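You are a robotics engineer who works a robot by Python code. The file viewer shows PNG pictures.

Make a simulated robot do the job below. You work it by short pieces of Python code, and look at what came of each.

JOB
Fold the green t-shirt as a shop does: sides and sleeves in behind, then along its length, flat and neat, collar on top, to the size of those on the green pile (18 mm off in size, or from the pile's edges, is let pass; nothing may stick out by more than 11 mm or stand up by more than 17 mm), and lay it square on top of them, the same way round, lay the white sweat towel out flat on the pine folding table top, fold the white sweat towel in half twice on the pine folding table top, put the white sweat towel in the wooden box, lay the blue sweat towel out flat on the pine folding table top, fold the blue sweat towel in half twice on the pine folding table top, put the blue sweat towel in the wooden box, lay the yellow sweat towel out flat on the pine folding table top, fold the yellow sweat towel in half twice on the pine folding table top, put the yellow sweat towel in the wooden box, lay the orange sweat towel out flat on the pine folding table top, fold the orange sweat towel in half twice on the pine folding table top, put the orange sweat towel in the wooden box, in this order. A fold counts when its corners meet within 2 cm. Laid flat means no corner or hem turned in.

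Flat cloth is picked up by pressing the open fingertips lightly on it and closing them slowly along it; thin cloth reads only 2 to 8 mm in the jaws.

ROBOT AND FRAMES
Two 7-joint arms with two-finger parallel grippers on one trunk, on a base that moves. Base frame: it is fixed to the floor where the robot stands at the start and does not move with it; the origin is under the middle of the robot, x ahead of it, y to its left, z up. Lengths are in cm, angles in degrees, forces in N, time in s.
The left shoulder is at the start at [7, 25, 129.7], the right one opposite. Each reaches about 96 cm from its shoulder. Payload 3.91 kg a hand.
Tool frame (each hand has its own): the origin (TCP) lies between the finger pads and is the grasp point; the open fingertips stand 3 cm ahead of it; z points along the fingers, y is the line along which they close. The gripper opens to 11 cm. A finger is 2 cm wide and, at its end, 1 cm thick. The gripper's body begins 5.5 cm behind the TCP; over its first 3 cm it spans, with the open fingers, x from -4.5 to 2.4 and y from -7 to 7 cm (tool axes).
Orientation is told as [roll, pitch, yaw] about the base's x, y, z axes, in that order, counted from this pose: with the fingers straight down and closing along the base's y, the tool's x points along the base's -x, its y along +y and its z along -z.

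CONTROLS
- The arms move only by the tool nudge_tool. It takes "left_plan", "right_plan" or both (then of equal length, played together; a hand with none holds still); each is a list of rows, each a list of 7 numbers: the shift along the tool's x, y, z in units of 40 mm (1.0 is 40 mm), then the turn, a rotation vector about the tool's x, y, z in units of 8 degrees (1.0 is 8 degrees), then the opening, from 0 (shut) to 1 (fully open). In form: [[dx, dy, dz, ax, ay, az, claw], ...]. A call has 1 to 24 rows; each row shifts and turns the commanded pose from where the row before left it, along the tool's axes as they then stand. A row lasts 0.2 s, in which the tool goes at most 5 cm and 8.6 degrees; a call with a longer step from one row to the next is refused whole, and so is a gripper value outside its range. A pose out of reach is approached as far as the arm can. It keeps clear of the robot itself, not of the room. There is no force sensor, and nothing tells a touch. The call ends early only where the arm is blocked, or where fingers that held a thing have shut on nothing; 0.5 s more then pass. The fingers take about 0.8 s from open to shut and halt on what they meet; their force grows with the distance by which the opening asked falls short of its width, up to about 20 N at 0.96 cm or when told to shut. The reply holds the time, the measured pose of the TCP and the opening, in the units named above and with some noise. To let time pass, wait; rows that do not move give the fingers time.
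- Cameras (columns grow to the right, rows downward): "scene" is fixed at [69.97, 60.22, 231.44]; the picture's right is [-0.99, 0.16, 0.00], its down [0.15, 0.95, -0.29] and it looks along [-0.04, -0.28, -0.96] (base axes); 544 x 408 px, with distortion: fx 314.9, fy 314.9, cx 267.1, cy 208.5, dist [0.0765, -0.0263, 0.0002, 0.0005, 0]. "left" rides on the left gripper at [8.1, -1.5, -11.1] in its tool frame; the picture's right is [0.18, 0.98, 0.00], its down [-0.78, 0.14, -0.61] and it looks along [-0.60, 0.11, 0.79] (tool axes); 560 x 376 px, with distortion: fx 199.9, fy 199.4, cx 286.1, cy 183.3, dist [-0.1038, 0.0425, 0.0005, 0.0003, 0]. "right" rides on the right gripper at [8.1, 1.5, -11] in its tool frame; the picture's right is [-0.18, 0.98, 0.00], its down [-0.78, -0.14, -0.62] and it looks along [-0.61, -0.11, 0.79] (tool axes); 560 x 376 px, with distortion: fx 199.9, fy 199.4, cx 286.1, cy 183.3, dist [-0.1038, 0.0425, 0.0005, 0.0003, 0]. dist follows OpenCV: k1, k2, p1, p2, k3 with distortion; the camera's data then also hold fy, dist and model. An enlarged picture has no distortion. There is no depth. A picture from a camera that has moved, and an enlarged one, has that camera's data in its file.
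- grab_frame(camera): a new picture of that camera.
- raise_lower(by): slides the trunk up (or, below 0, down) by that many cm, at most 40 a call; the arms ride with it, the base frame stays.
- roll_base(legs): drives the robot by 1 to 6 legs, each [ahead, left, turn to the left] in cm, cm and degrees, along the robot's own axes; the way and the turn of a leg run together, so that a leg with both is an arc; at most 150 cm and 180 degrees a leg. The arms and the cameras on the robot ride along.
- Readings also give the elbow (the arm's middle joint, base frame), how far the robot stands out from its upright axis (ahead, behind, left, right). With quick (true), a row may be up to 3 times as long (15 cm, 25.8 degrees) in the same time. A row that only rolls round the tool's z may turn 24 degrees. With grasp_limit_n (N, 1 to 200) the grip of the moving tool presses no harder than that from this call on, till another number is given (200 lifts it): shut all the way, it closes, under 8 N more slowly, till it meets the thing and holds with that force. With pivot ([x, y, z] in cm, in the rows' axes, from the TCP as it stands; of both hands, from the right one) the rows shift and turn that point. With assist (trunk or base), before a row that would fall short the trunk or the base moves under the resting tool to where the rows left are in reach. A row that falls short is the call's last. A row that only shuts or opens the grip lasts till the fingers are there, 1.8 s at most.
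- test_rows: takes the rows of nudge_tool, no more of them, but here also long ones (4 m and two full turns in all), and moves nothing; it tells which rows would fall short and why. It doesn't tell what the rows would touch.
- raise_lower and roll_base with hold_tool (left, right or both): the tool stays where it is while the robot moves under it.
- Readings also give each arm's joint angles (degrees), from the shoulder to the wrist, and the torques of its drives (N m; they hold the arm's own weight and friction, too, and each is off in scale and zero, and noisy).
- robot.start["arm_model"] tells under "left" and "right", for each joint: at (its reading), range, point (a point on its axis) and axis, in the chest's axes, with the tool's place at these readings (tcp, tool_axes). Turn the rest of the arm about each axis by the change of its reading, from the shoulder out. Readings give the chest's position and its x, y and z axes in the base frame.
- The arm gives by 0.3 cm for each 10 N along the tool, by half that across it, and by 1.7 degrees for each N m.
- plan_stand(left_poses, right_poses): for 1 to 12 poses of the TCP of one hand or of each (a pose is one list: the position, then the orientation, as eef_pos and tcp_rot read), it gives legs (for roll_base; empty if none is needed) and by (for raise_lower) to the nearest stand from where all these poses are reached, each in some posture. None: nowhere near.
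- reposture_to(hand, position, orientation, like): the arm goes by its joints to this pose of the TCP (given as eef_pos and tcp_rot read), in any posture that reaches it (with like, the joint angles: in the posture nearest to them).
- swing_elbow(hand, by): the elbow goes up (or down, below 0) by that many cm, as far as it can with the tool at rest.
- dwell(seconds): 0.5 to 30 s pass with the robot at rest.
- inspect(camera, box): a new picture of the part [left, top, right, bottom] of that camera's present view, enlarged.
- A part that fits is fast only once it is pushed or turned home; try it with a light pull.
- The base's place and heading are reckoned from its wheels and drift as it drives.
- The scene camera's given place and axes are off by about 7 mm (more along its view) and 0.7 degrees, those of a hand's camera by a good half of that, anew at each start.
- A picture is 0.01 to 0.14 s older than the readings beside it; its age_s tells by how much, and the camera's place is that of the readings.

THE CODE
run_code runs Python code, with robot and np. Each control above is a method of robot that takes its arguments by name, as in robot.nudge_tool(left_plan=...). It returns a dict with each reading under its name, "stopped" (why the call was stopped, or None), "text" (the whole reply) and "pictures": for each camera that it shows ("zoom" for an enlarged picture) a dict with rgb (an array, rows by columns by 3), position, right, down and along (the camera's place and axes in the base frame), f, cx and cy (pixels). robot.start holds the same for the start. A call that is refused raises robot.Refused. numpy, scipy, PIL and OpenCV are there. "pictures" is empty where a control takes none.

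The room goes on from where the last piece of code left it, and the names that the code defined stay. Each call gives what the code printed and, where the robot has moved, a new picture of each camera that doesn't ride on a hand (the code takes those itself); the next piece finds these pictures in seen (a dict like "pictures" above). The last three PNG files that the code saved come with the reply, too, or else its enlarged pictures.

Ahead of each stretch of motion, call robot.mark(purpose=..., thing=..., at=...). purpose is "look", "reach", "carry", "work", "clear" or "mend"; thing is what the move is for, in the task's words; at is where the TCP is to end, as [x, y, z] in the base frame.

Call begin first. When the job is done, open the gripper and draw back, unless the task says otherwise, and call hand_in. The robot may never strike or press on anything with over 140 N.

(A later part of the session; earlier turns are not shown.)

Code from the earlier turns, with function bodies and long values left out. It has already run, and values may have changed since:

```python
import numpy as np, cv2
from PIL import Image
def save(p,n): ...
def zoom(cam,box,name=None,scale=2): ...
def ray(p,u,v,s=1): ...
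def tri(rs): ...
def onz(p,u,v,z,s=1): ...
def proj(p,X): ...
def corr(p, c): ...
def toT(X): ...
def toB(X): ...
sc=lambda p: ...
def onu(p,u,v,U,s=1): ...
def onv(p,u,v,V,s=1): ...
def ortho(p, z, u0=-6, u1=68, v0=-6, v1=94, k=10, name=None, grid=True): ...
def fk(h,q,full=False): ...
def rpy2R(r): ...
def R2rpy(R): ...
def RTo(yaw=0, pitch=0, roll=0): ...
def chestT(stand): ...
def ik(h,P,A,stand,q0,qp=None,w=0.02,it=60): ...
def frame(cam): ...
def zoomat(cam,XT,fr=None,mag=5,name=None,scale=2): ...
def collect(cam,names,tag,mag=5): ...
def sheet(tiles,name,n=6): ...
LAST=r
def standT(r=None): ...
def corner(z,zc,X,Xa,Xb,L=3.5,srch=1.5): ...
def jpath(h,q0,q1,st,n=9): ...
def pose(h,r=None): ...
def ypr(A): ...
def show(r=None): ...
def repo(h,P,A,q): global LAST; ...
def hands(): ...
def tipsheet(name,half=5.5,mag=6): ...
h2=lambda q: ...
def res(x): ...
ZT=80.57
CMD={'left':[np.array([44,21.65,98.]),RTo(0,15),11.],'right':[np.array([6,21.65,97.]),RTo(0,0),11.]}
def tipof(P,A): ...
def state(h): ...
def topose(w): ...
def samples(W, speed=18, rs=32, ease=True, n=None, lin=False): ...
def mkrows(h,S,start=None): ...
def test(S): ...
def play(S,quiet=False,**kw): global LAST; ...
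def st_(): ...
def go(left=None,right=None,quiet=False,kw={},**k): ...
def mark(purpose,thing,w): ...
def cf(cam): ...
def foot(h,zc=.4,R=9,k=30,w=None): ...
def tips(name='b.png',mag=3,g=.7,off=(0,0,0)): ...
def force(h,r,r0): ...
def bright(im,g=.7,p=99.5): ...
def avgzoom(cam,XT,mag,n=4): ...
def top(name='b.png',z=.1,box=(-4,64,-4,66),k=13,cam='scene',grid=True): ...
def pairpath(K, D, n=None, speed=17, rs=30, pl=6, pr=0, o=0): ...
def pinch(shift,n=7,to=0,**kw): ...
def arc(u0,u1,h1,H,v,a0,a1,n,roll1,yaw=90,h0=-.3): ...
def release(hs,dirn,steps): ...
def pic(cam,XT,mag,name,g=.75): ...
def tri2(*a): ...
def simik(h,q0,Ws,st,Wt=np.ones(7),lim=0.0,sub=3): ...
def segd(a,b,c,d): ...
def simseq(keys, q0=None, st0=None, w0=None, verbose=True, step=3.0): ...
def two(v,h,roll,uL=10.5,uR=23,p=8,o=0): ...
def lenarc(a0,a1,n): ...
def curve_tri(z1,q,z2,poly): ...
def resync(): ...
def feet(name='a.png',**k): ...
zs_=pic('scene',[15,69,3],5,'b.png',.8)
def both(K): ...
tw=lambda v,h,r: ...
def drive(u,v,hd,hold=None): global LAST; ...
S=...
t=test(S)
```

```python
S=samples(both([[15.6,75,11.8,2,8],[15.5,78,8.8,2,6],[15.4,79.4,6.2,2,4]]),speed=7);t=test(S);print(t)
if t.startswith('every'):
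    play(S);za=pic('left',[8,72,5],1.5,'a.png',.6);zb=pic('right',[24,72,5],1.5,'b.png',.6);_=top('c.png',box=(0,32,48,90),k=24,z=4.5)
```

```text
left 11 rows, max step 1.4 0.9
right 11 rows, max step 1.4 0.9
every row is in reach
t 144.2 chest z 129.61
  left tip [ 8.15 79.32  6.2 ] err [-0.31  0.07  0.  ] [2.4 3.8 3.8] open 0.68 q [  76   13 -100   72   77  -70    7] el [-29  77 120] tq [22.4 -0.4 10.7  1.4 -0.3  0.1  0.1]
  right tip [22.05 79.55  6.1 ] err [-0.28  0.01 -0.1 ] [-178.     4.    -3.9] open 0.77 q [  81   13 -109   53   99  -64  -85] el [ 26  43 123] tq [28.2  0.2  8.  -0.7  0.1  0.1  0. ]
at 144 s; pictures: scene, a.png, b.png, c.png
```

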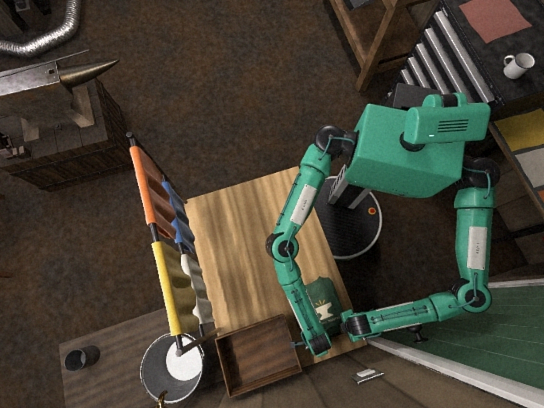

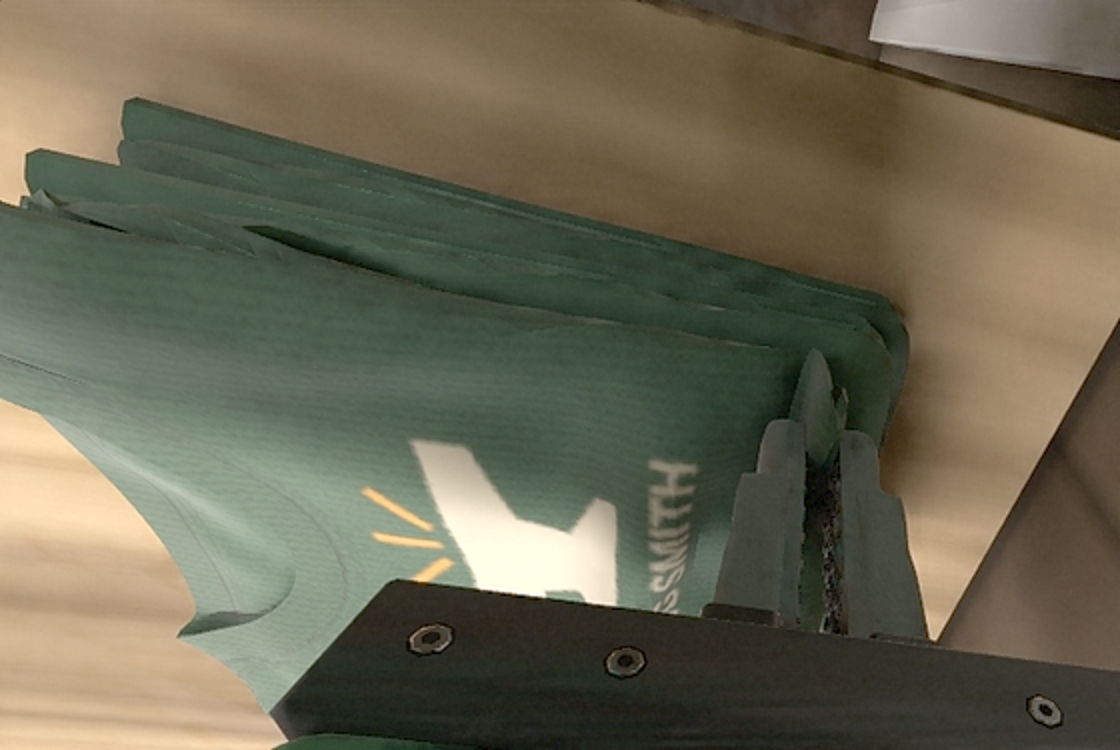

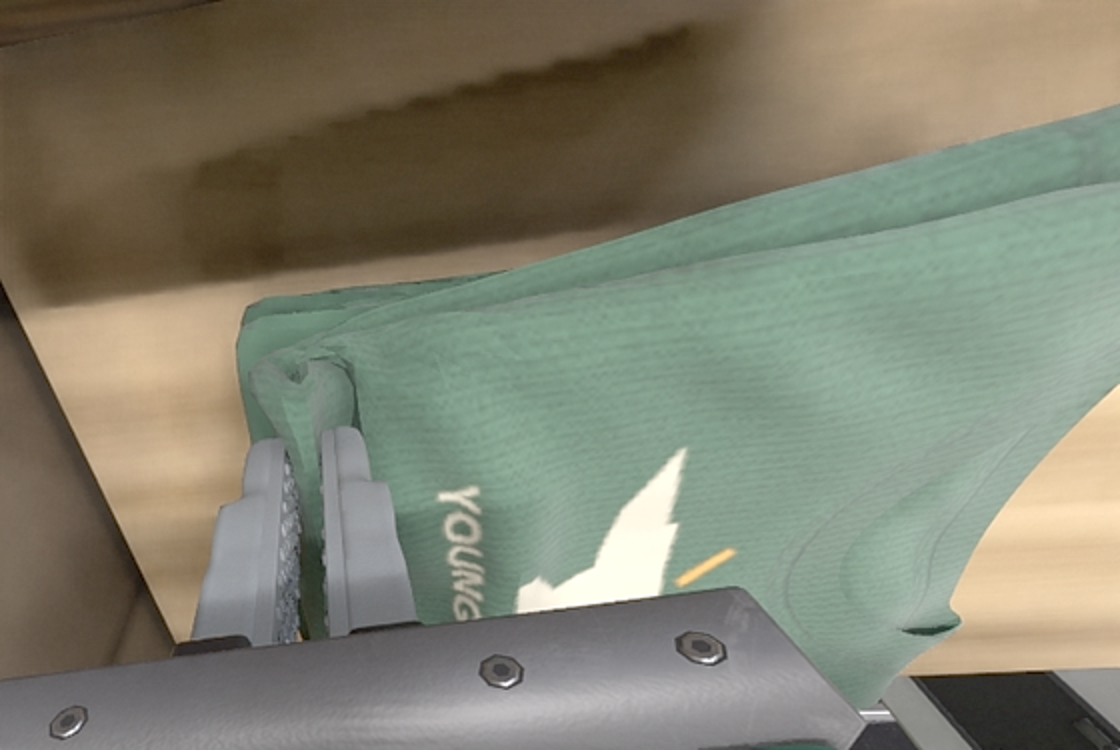

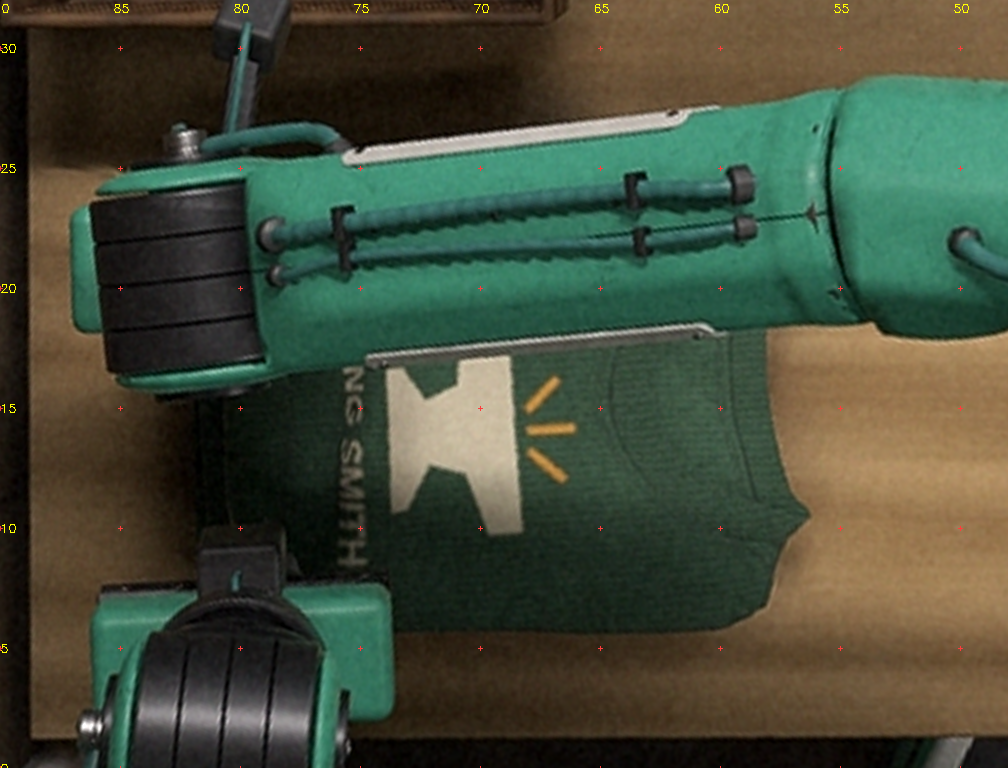

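```python
K=[(15.5,79.7,5.9,4,0),(15.6,80.0,5.5,4,0),(15.6,80.15,5.2,4,0),(15.6,80.2,5.15,5,1.3),(15.6,80.3,5.2,7,1.9),(15.6,80.7,5.3,11,1.9),(15.6,81.3,5.35,15,1.9),(15.6,82,5.3,18,1.9),(15.6,82.5,5.1,19,1.9),(15.6,82.6,4.6,19,1.9),(15.6,82.55,5.4,19,1.9),(15.6,82.2,7.2,19,1.9),(15.6,81,9.5,18,2)]
B=both([[a,b,c,2,r] for a,b,c,r,o in K]);S={h:np.array(B[h]) for h in B}
for h in S:S[h][:,6]=[k[4] for k in K]
t=test(S);print(t)
if t.startswith('every'):
    mark('clear','green t-shirt',S['left'][-1])
    play(S);za=pic('left',[8,72,5],1.5,'a.png',.6);zb=pic('right',[24,72,5],1.5,'b.png',.6);_=top('c.png',box=(0,32,48,90),k=24,z=4.5)
```

```text
left 13 rows, max step 2.6 4.0
right 13 rows, max step 2.6 4.0
every row is in reach
t 148.0 chest z 129.56
  left tip [ 8.43 80.81  9.54] err [-0.24 -0.06  0.03] [ 2.   3.8 18.2] open 1.94 q [  81   12 -105   78   65  -73   18] el [-28  77 123] tq [21.7 -0.6 11.   0.8 -0.5 -0.1  0. ]
  right tip [22.33 81.13  9.44] err [-0.2  -0.01 -0.07] [-178.     3.9  -18.1] open 1.87 q [  84   20 -110   66   94  -49  -78] el [ 30  40 125] tq [26.8 -0.2  9.3 -0.9  0.1  0.3  0. ]
at 148 s; pictures: scene, a.png, b.png, c.png
```

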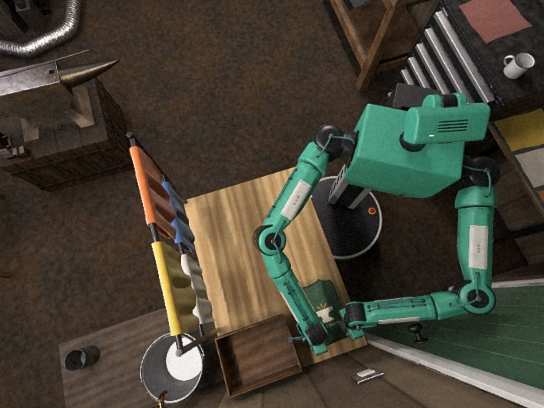

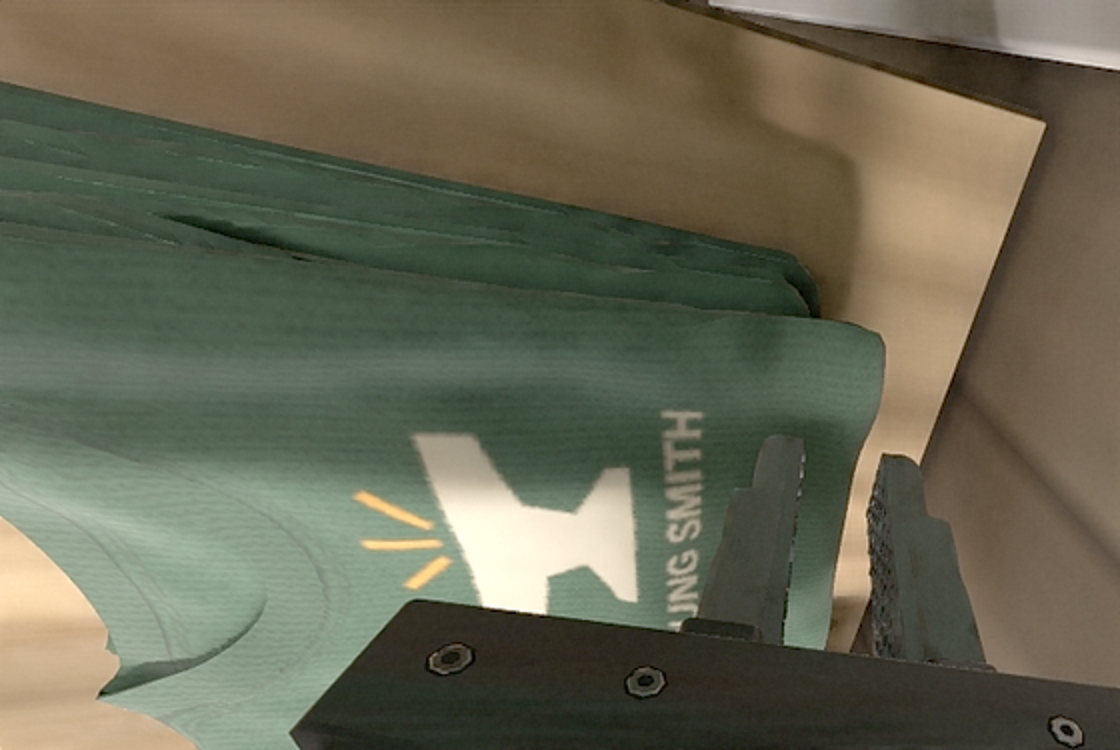

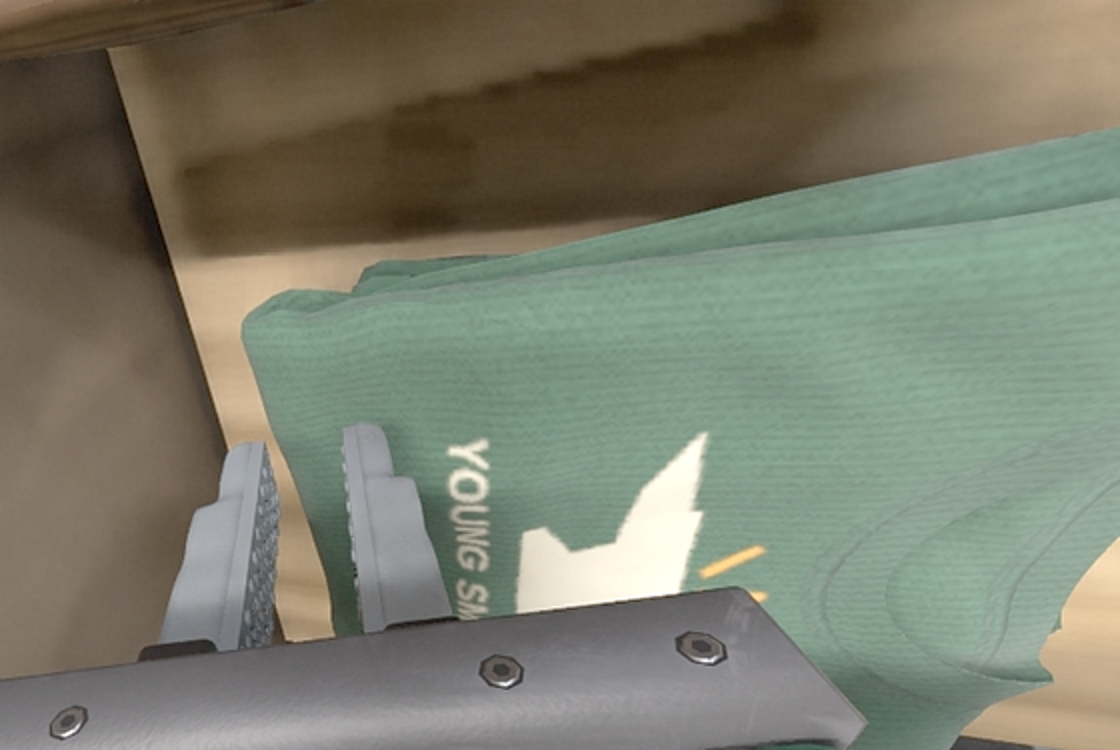

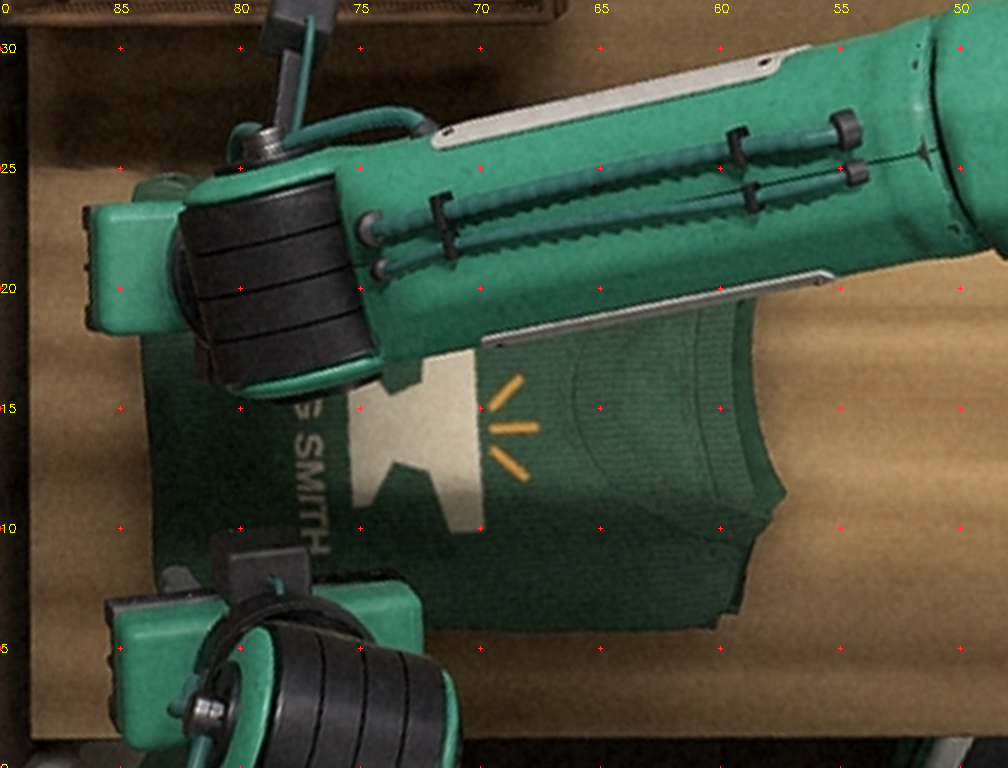

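```python
print('anvil foot far',*tri2((za,(638,600)),(zb,(524,530))))
print('anvil foot near',*tri2((za,(630,468)),(zb,(519,640))))
print('collar tip far',*tri2((za,(99,695)),(zb,(1052,682))))
zc=pic('scene',[13,70,5],5,'c.png',.75)
_=ortho(za,ZT+4.6,0,32,55,92,26,'a.png');_=ortho(zb,ZT+4.6,0,32,55,92,26,'b.png')
```

```text
anvil foot far [17.33 75.44  5.59] [0.25 0.25]
anvil foot near [11.04 75.14  5.55] [0.26 0.26]
collar tip far [16.31 62.32  8.94] [0.03 0.03]
at 148 s; pictures: c.png, a.png, b.png
```

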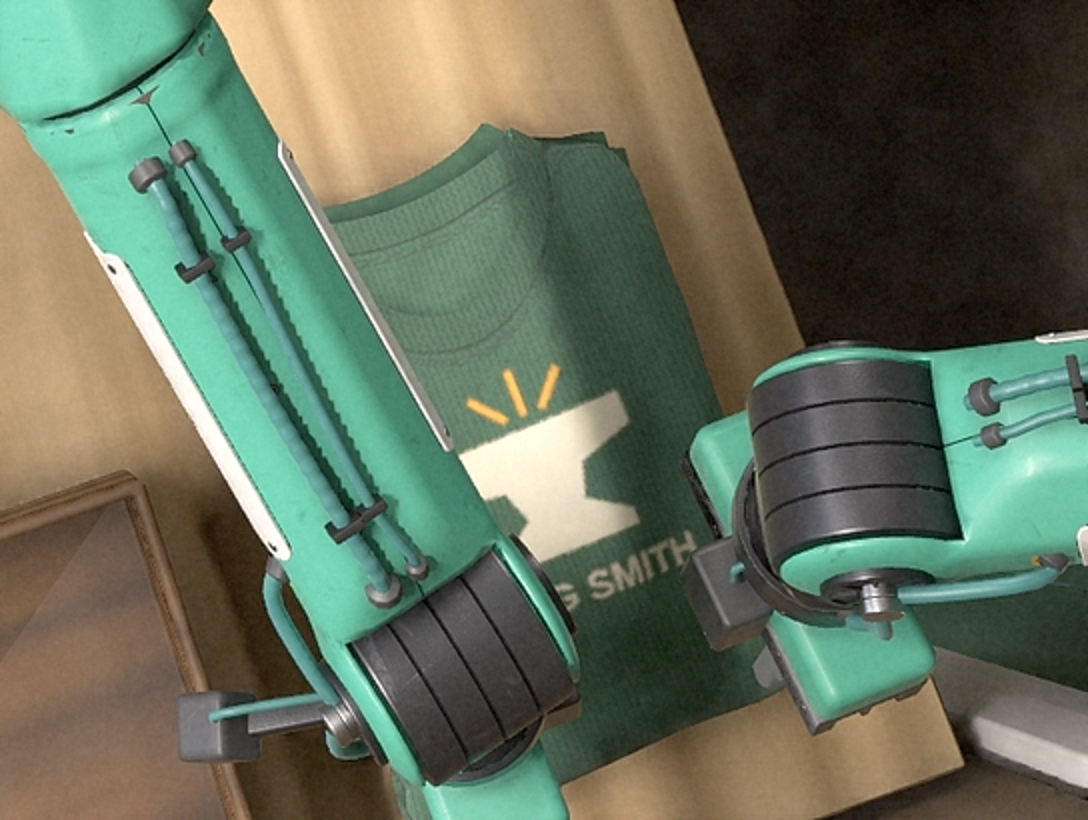

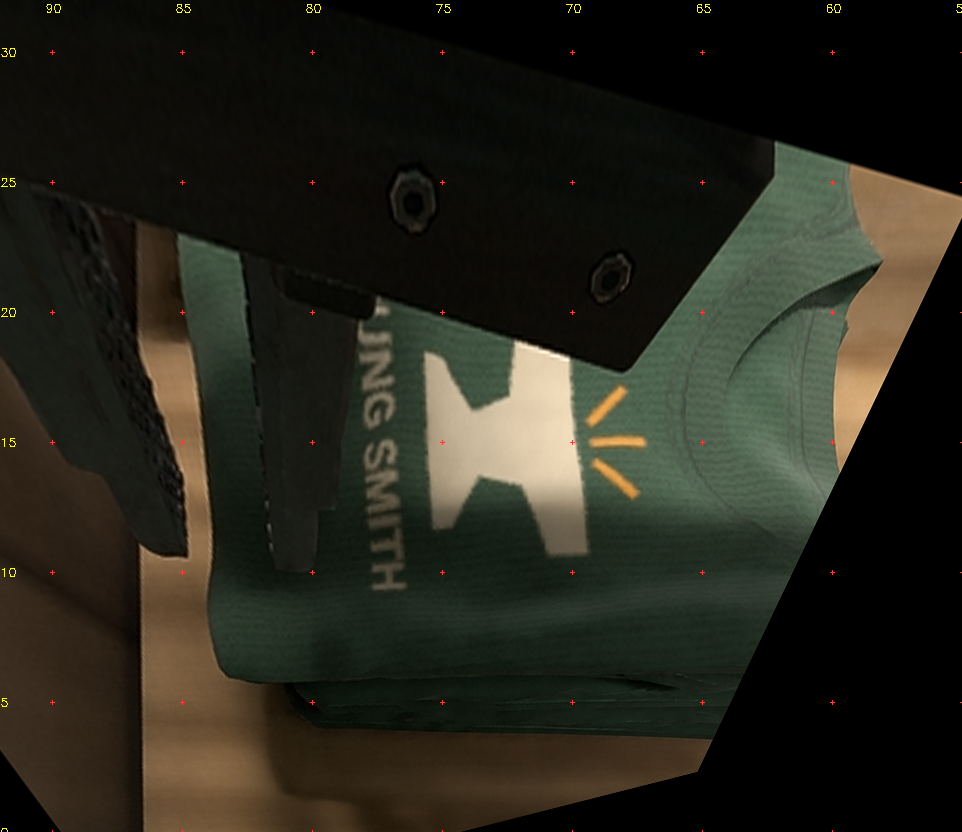

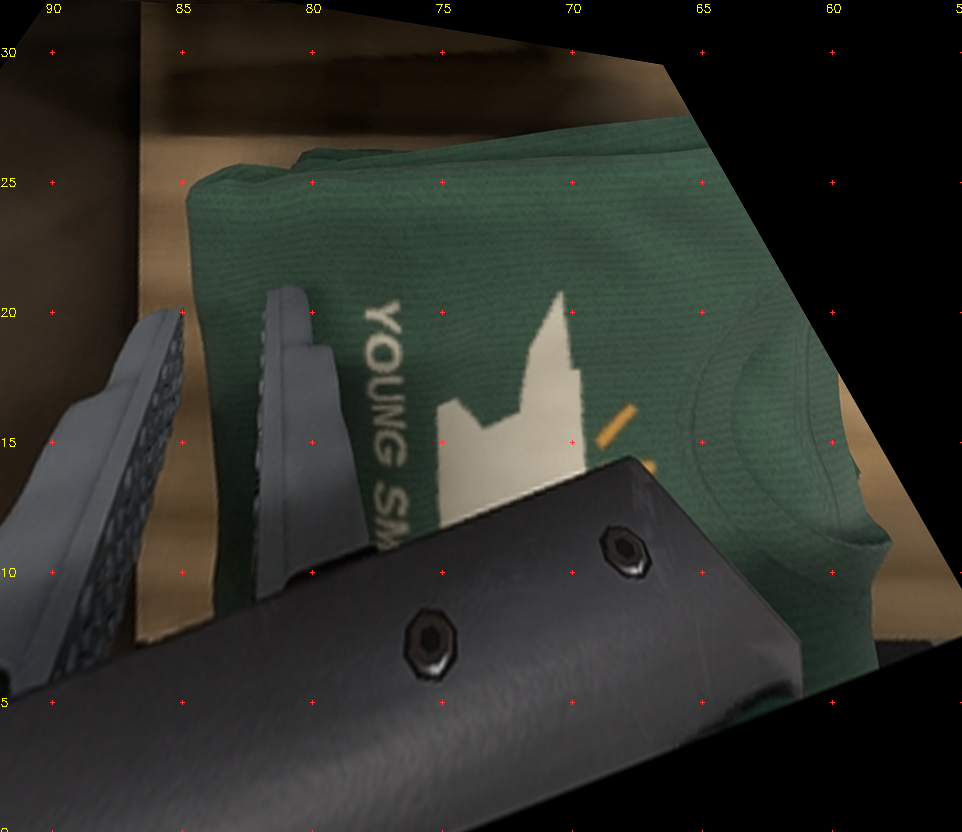

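```python
tipn,e=tri2((zb,(1052,682)),(zc,(510,128)));print('my near collar tip',tipn,e)
print('pile near tip',toT(onz(zc,486,124,ZT+2.84,2)))
for q in[(575,776),(650,746),(745,706)]: print('fold',toT(onz(zc,*q,ZT+4.2,2)))
print('shoulder near',*tri2((zb,(965,748)),(zc,(600,146))))
for q in[(840,612),(780,665),(700,700),(620,730),(540,752),(460,773)]: print('pile end',toT(onz(zs_,*q,ZT+2.5,2)))
zd=pic('left',[7,82,3.5],3.5,'a.png',.55);ze=pic('right',[24,82,3.5],3.5,'b.png',.55)
fr=frame('left');Image.fromarray(bright(fr['rgb'],.6)).resize((1120,752),Image.BICUBIC).save('c.png')
```

```text
my near collar tip [10.57 57.61  4.32] [0.33 0.33]
pile near tip [11.04 57.31 83.41]
fold [17.19 84.1  84.77]
fold [13.7  83.97 84.77]
fold [ 9.23 83.73 84.77]
shoulder near [ 7.46 59.3   5.61] [0.68 0.68]
pile end [ 5.66 80.57 83.07]
pile end [ 8.96 81.78 83.07]
pile end [12.79 82.04 83.07]
pile end [16.52 82.11 83.07]
pile end [20.13 81.88 83.07]
pile end [23.71 81.62 83.07]
at 148 s; pictures: a.png, b.png, c.png
```

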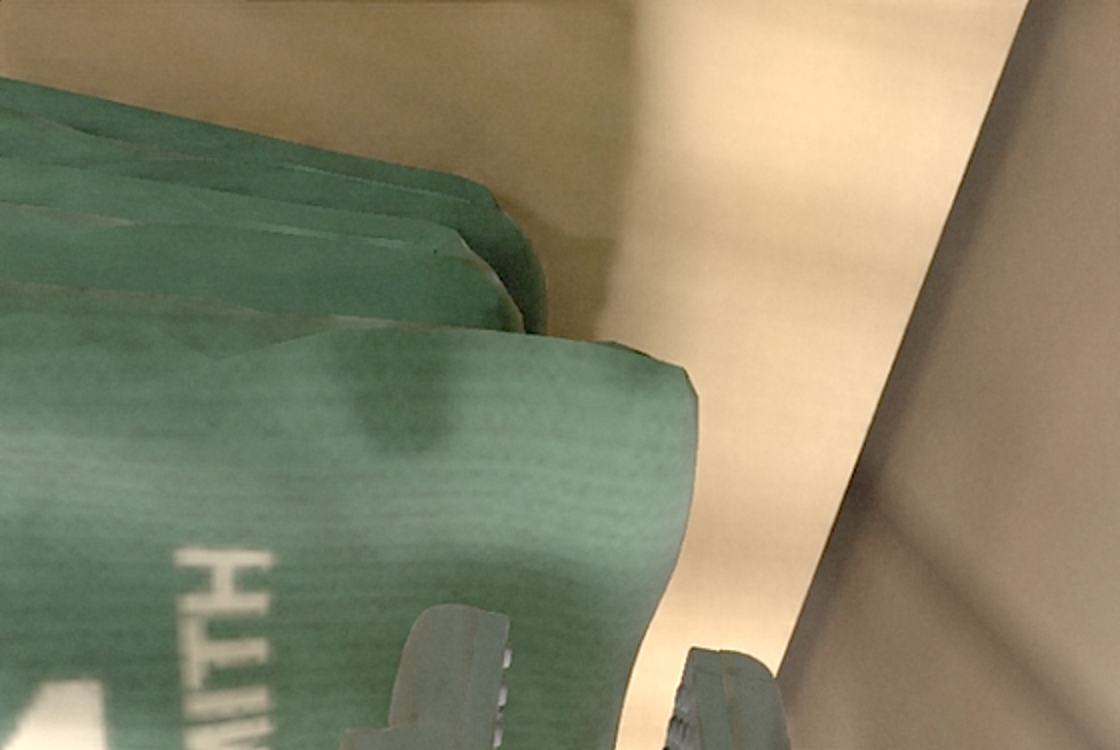

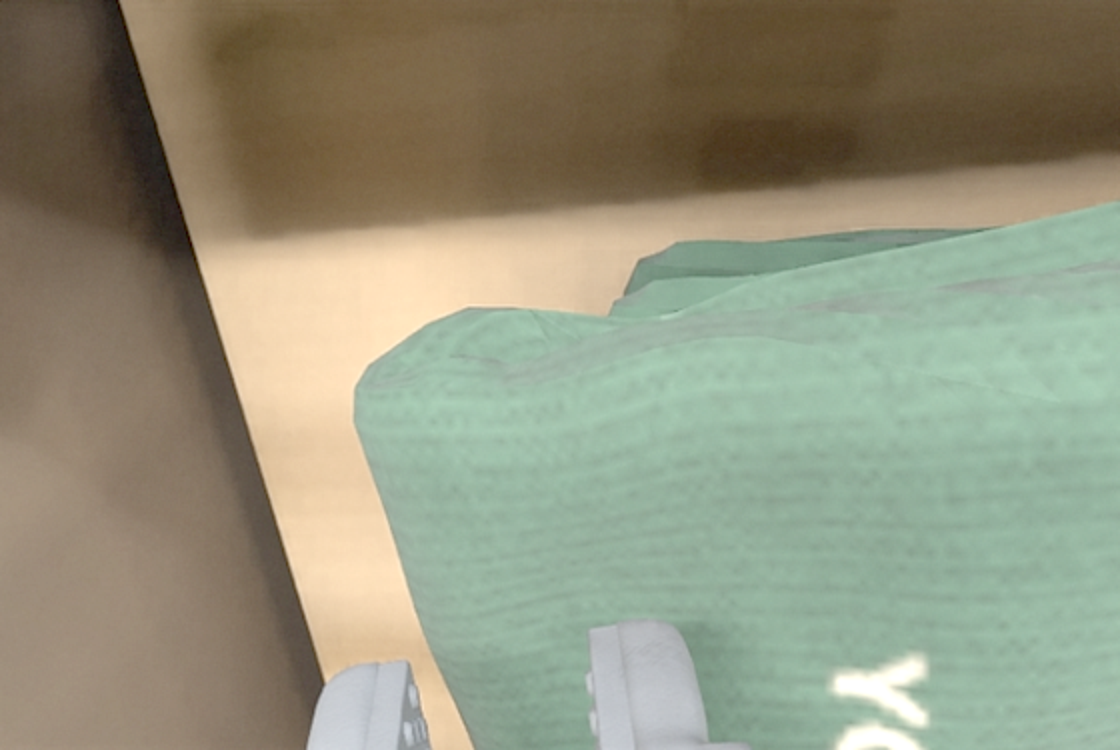

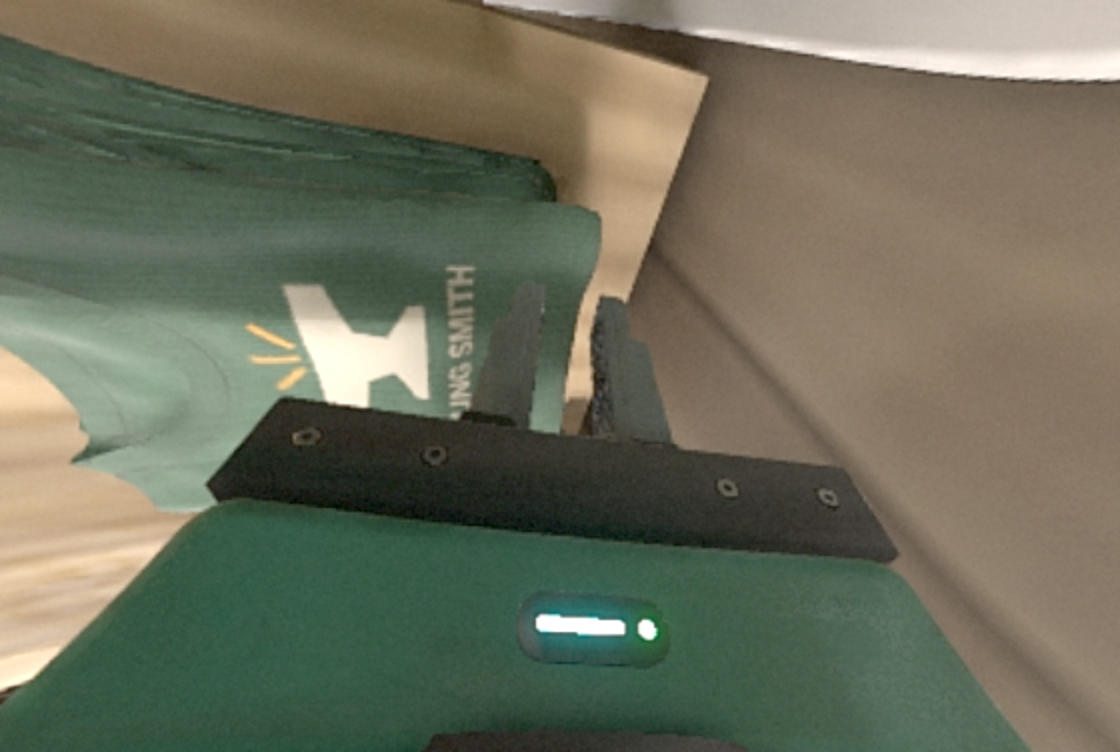

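```python
resync()
W={'left':[[8.8,79.2,8,2,4,2,8],[9,78.6,6.6,2,4,-8,11],[9,78.6,5.6,2,4,-8,11]],
   'right':[[22.3,79.8,8,182,4,-2,8],[22.3,79.4,6.6,182,4,9,11],[22.3,79.4,5.6,182,4,9,11]]}
S=samples(W,speed=8,rs=22);t=test(S);print(t)
for h in S:
    o=simik(h,LAST[h+'_joint angles'],S[h],standT());print(h,'wrist',o[-1][3],'elbow',o[-1][2])
if t.startswith('every'):
    mark('mend','green t-shirt',S['left'][-1]);play(S)
    za=pic('left',[8,82,4],2.5,'a.png',.55);zb=pic('right',[23,82,4],2.5,'b.png',.55);zc=pic('scene',[10,80,15],3.5,'c.png',.7)
```

```text
left 10 rows, max step 0.7 4.6
right 10 rows, max step 0.7 5.1
every row is in reach
left wrist [  7.37  81.6  107.9 ] elbow [-27.85  76.12 118.04]
right wrist [ 23.69  82.89 107.85] elbow [ 19.13  48.33 120.39]
t 150.7 chest z 129.58
  left tip [ 8.93 78.61  5.59] err [-0.07  0.01 -0.01] [ 2.2  4.1 -8. ] open 10.96 q [ 73  12 -95  63  87 -71  -5] el [-28  76 118] tq [23.1 -0.6  9.6  2.4  0.   0.2  0. ]
  right tip [22.25 79.46  5.64] err [-0.05  0.06  0.04] [-178.     3.9    9. ] open 11.0 q [  78    2 -109   31  104  -79  -96] el [ 20  48 121] tq [28.8 -1.4  5.8 -2.   0.2 -0.1 -0. ]
at 151 s; pictures: scene, a.png, b.png, c.png
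```

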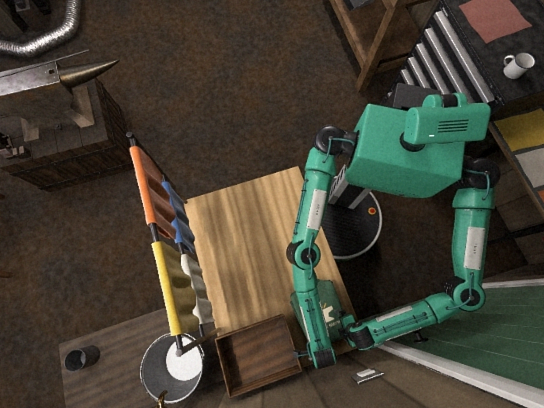

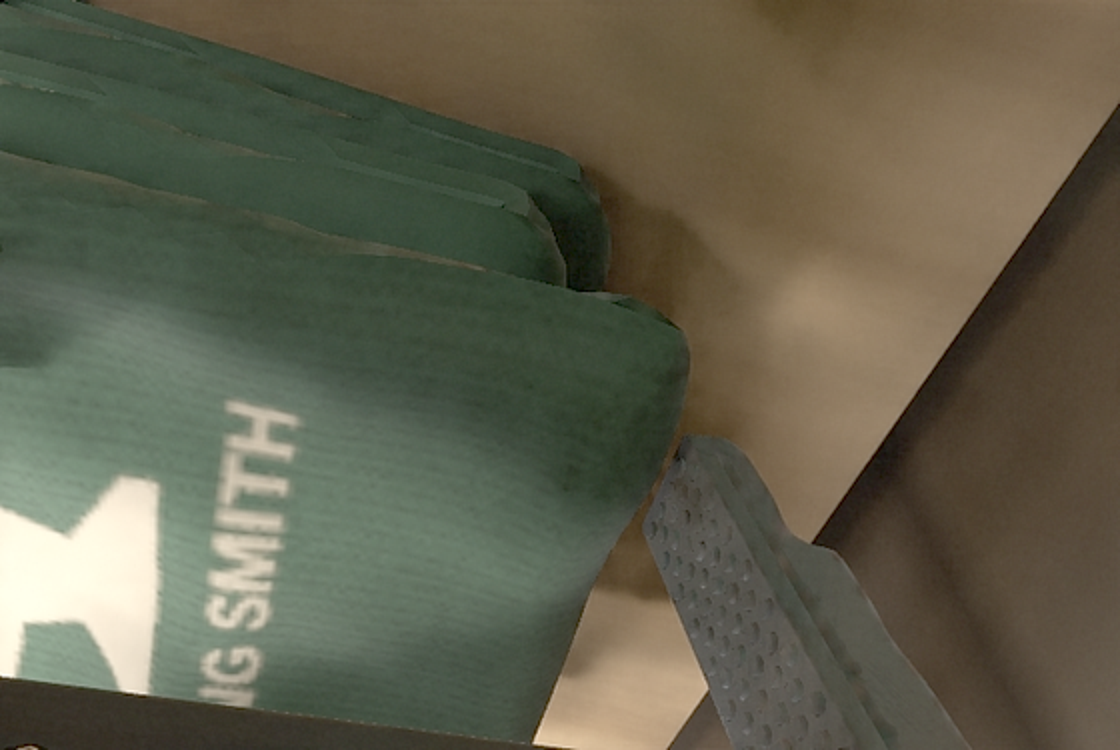

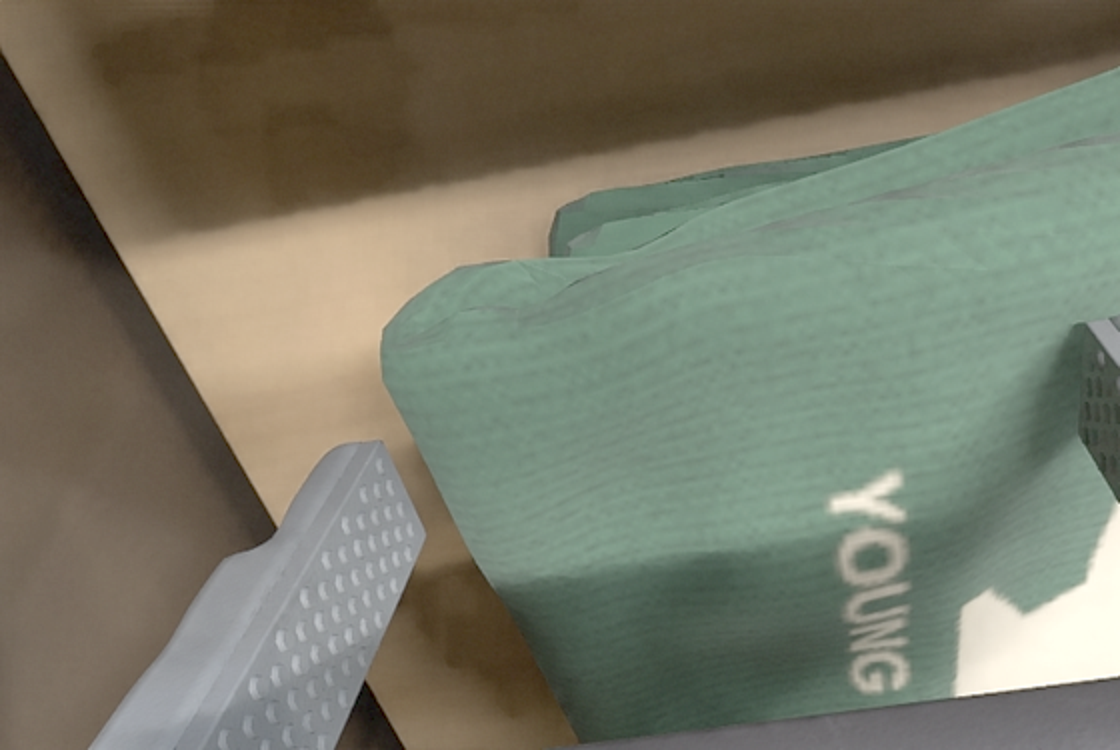

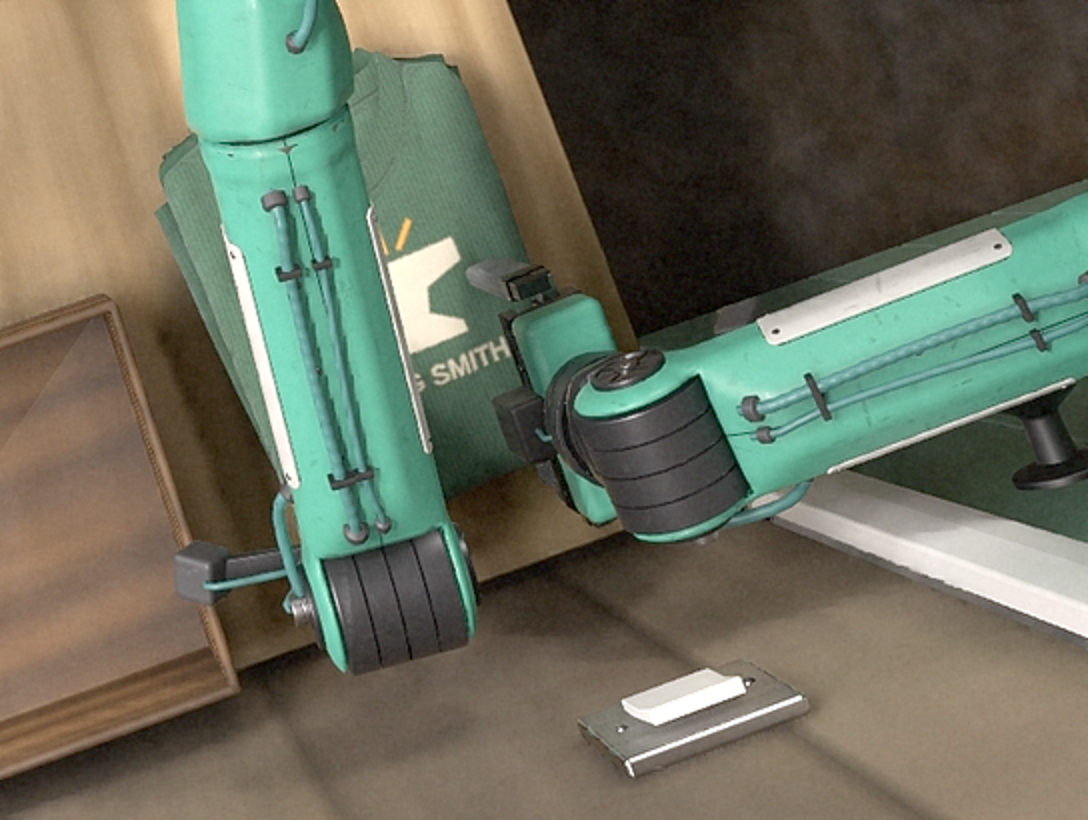

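```python
print('far fold corner',*tri2((ze,(358,385)),(zb,(383,338))),*tri2((ze,(465,309)),(zb,(459,266))))
print('near fold corner',*tri2((zd,(687,369)),(za,(680,328))))
_=top('a.png',box=(2,32,52,88),k=28,z=4.3)
zf=pic('right',[26,64,4],2.5,'b.png',.6);zg=pic('scene',[24,66,4],6,'c.png',.7)
```

```text
far fold corner [24.78 84.68  4.5 ] [0.07 0.07] [25.25 83.37  3.22] [0.02 0.02]
near fold corner [ 6.26 83.67  3.91] [0.03 0.03]
at 151 s; pictures: a.png, b.png, c.png
```

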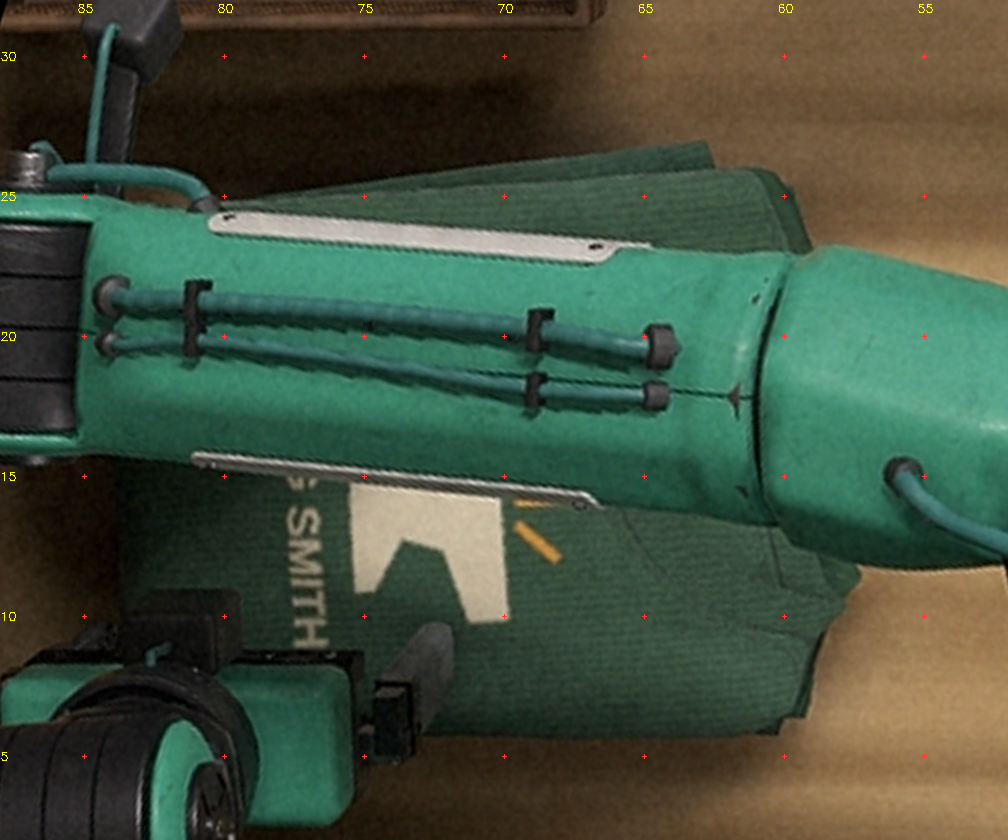

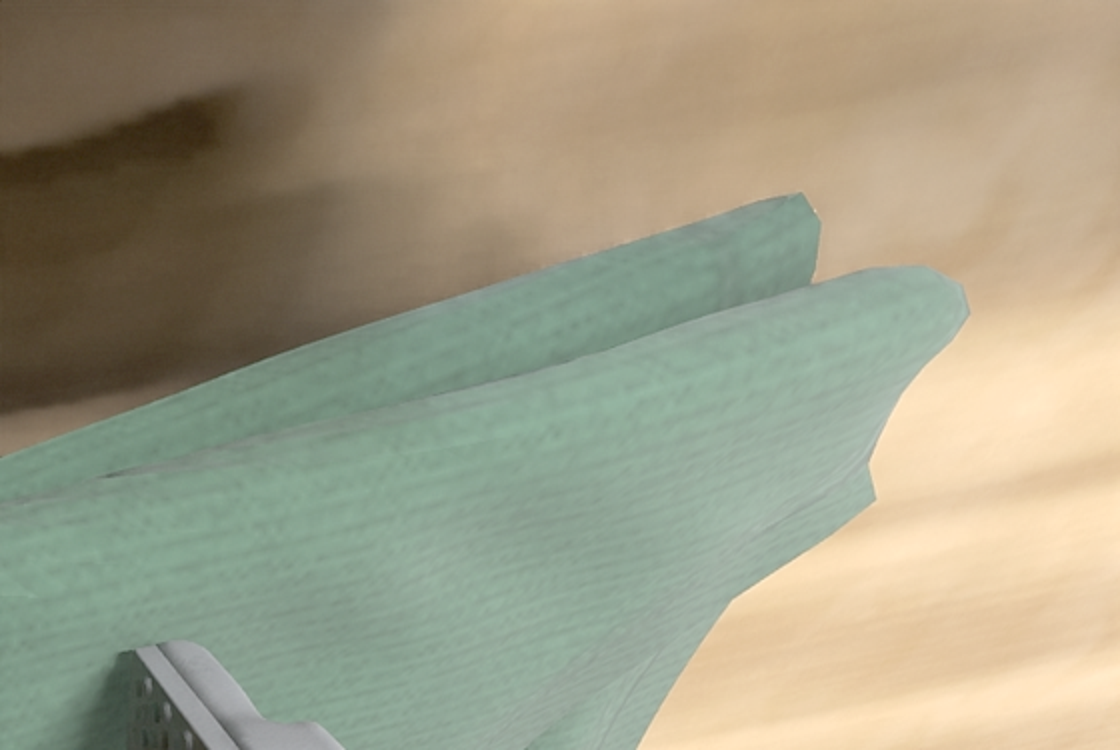

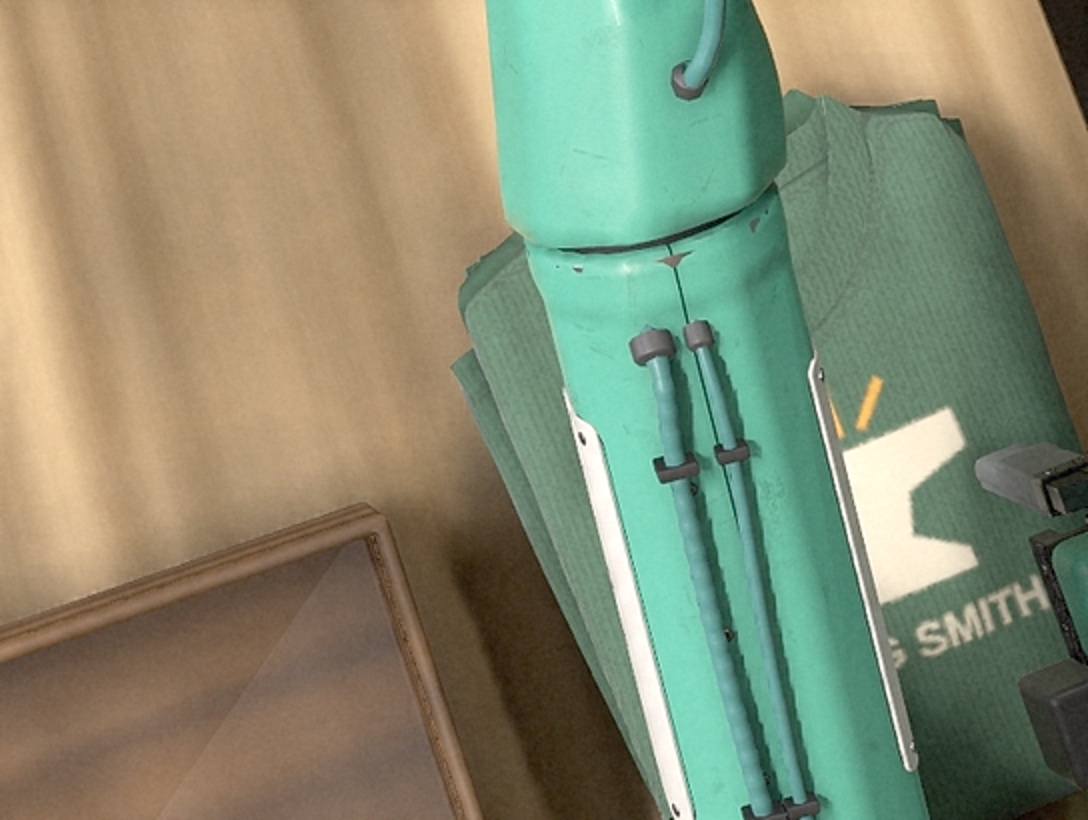

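```python
W={'left':[[9,78.8,5.2,2,4,-8,11],[9,78.8,4.15,2,4,-8,11],[9,77.3,4.15,2,4,-7.5,11]],
   'right':[[22.3,79.4,5.2,182,4,9,11],[22.3,79.3,4.3,182,4,9,11],[22.3,77.3,4.3,182,4,9,11]]}
S=samples(W,speed=2.2);t=test(S);print(t)
if t.startswith('every'):
    r0=LAST;play(S);print([force(h,LAST,r0) for h in('left','right')])
    za=pic('left',[8,77,4],1.5,'a.png',.55);zb=pic('right',[23,77,4],1.5,'b.png',.55);_=top('c.png',box=(2,32,52,88),k=28,z=4.3)
```

```text
left 11 rows, max step 0.5 0.1
right 11 rows, max step 0.5 0.0
every row is in reach
t 153.2 chest z 129.59
  left tip [ 8.96 77.29  4.25] err [-0.03 -0.01  0.1 ] [ 2.1  3.8 -7.4] open 10.96 q [ 72  12 -96  64  86 -71  -3] el [-28  76 117] tq [21.7 -1.1  9.7  3.4  0.   0.2  0. ]
  right tip [22.35 77.3   4.34] err [0.05 0.   0.04] [-178.     3.9    9. ] open 11.0 q [  79    7 -112   40  104  -76  -92] el [ 22  46 121] tq [28.3 -0.2  6.5 -1.7  0.1 -0.2  0. ]
[np.float64(1.460305169464787), np.float64(0.48484580287895246)]
at 156 s; pictures: scene, a.png, b.png, c.png
```

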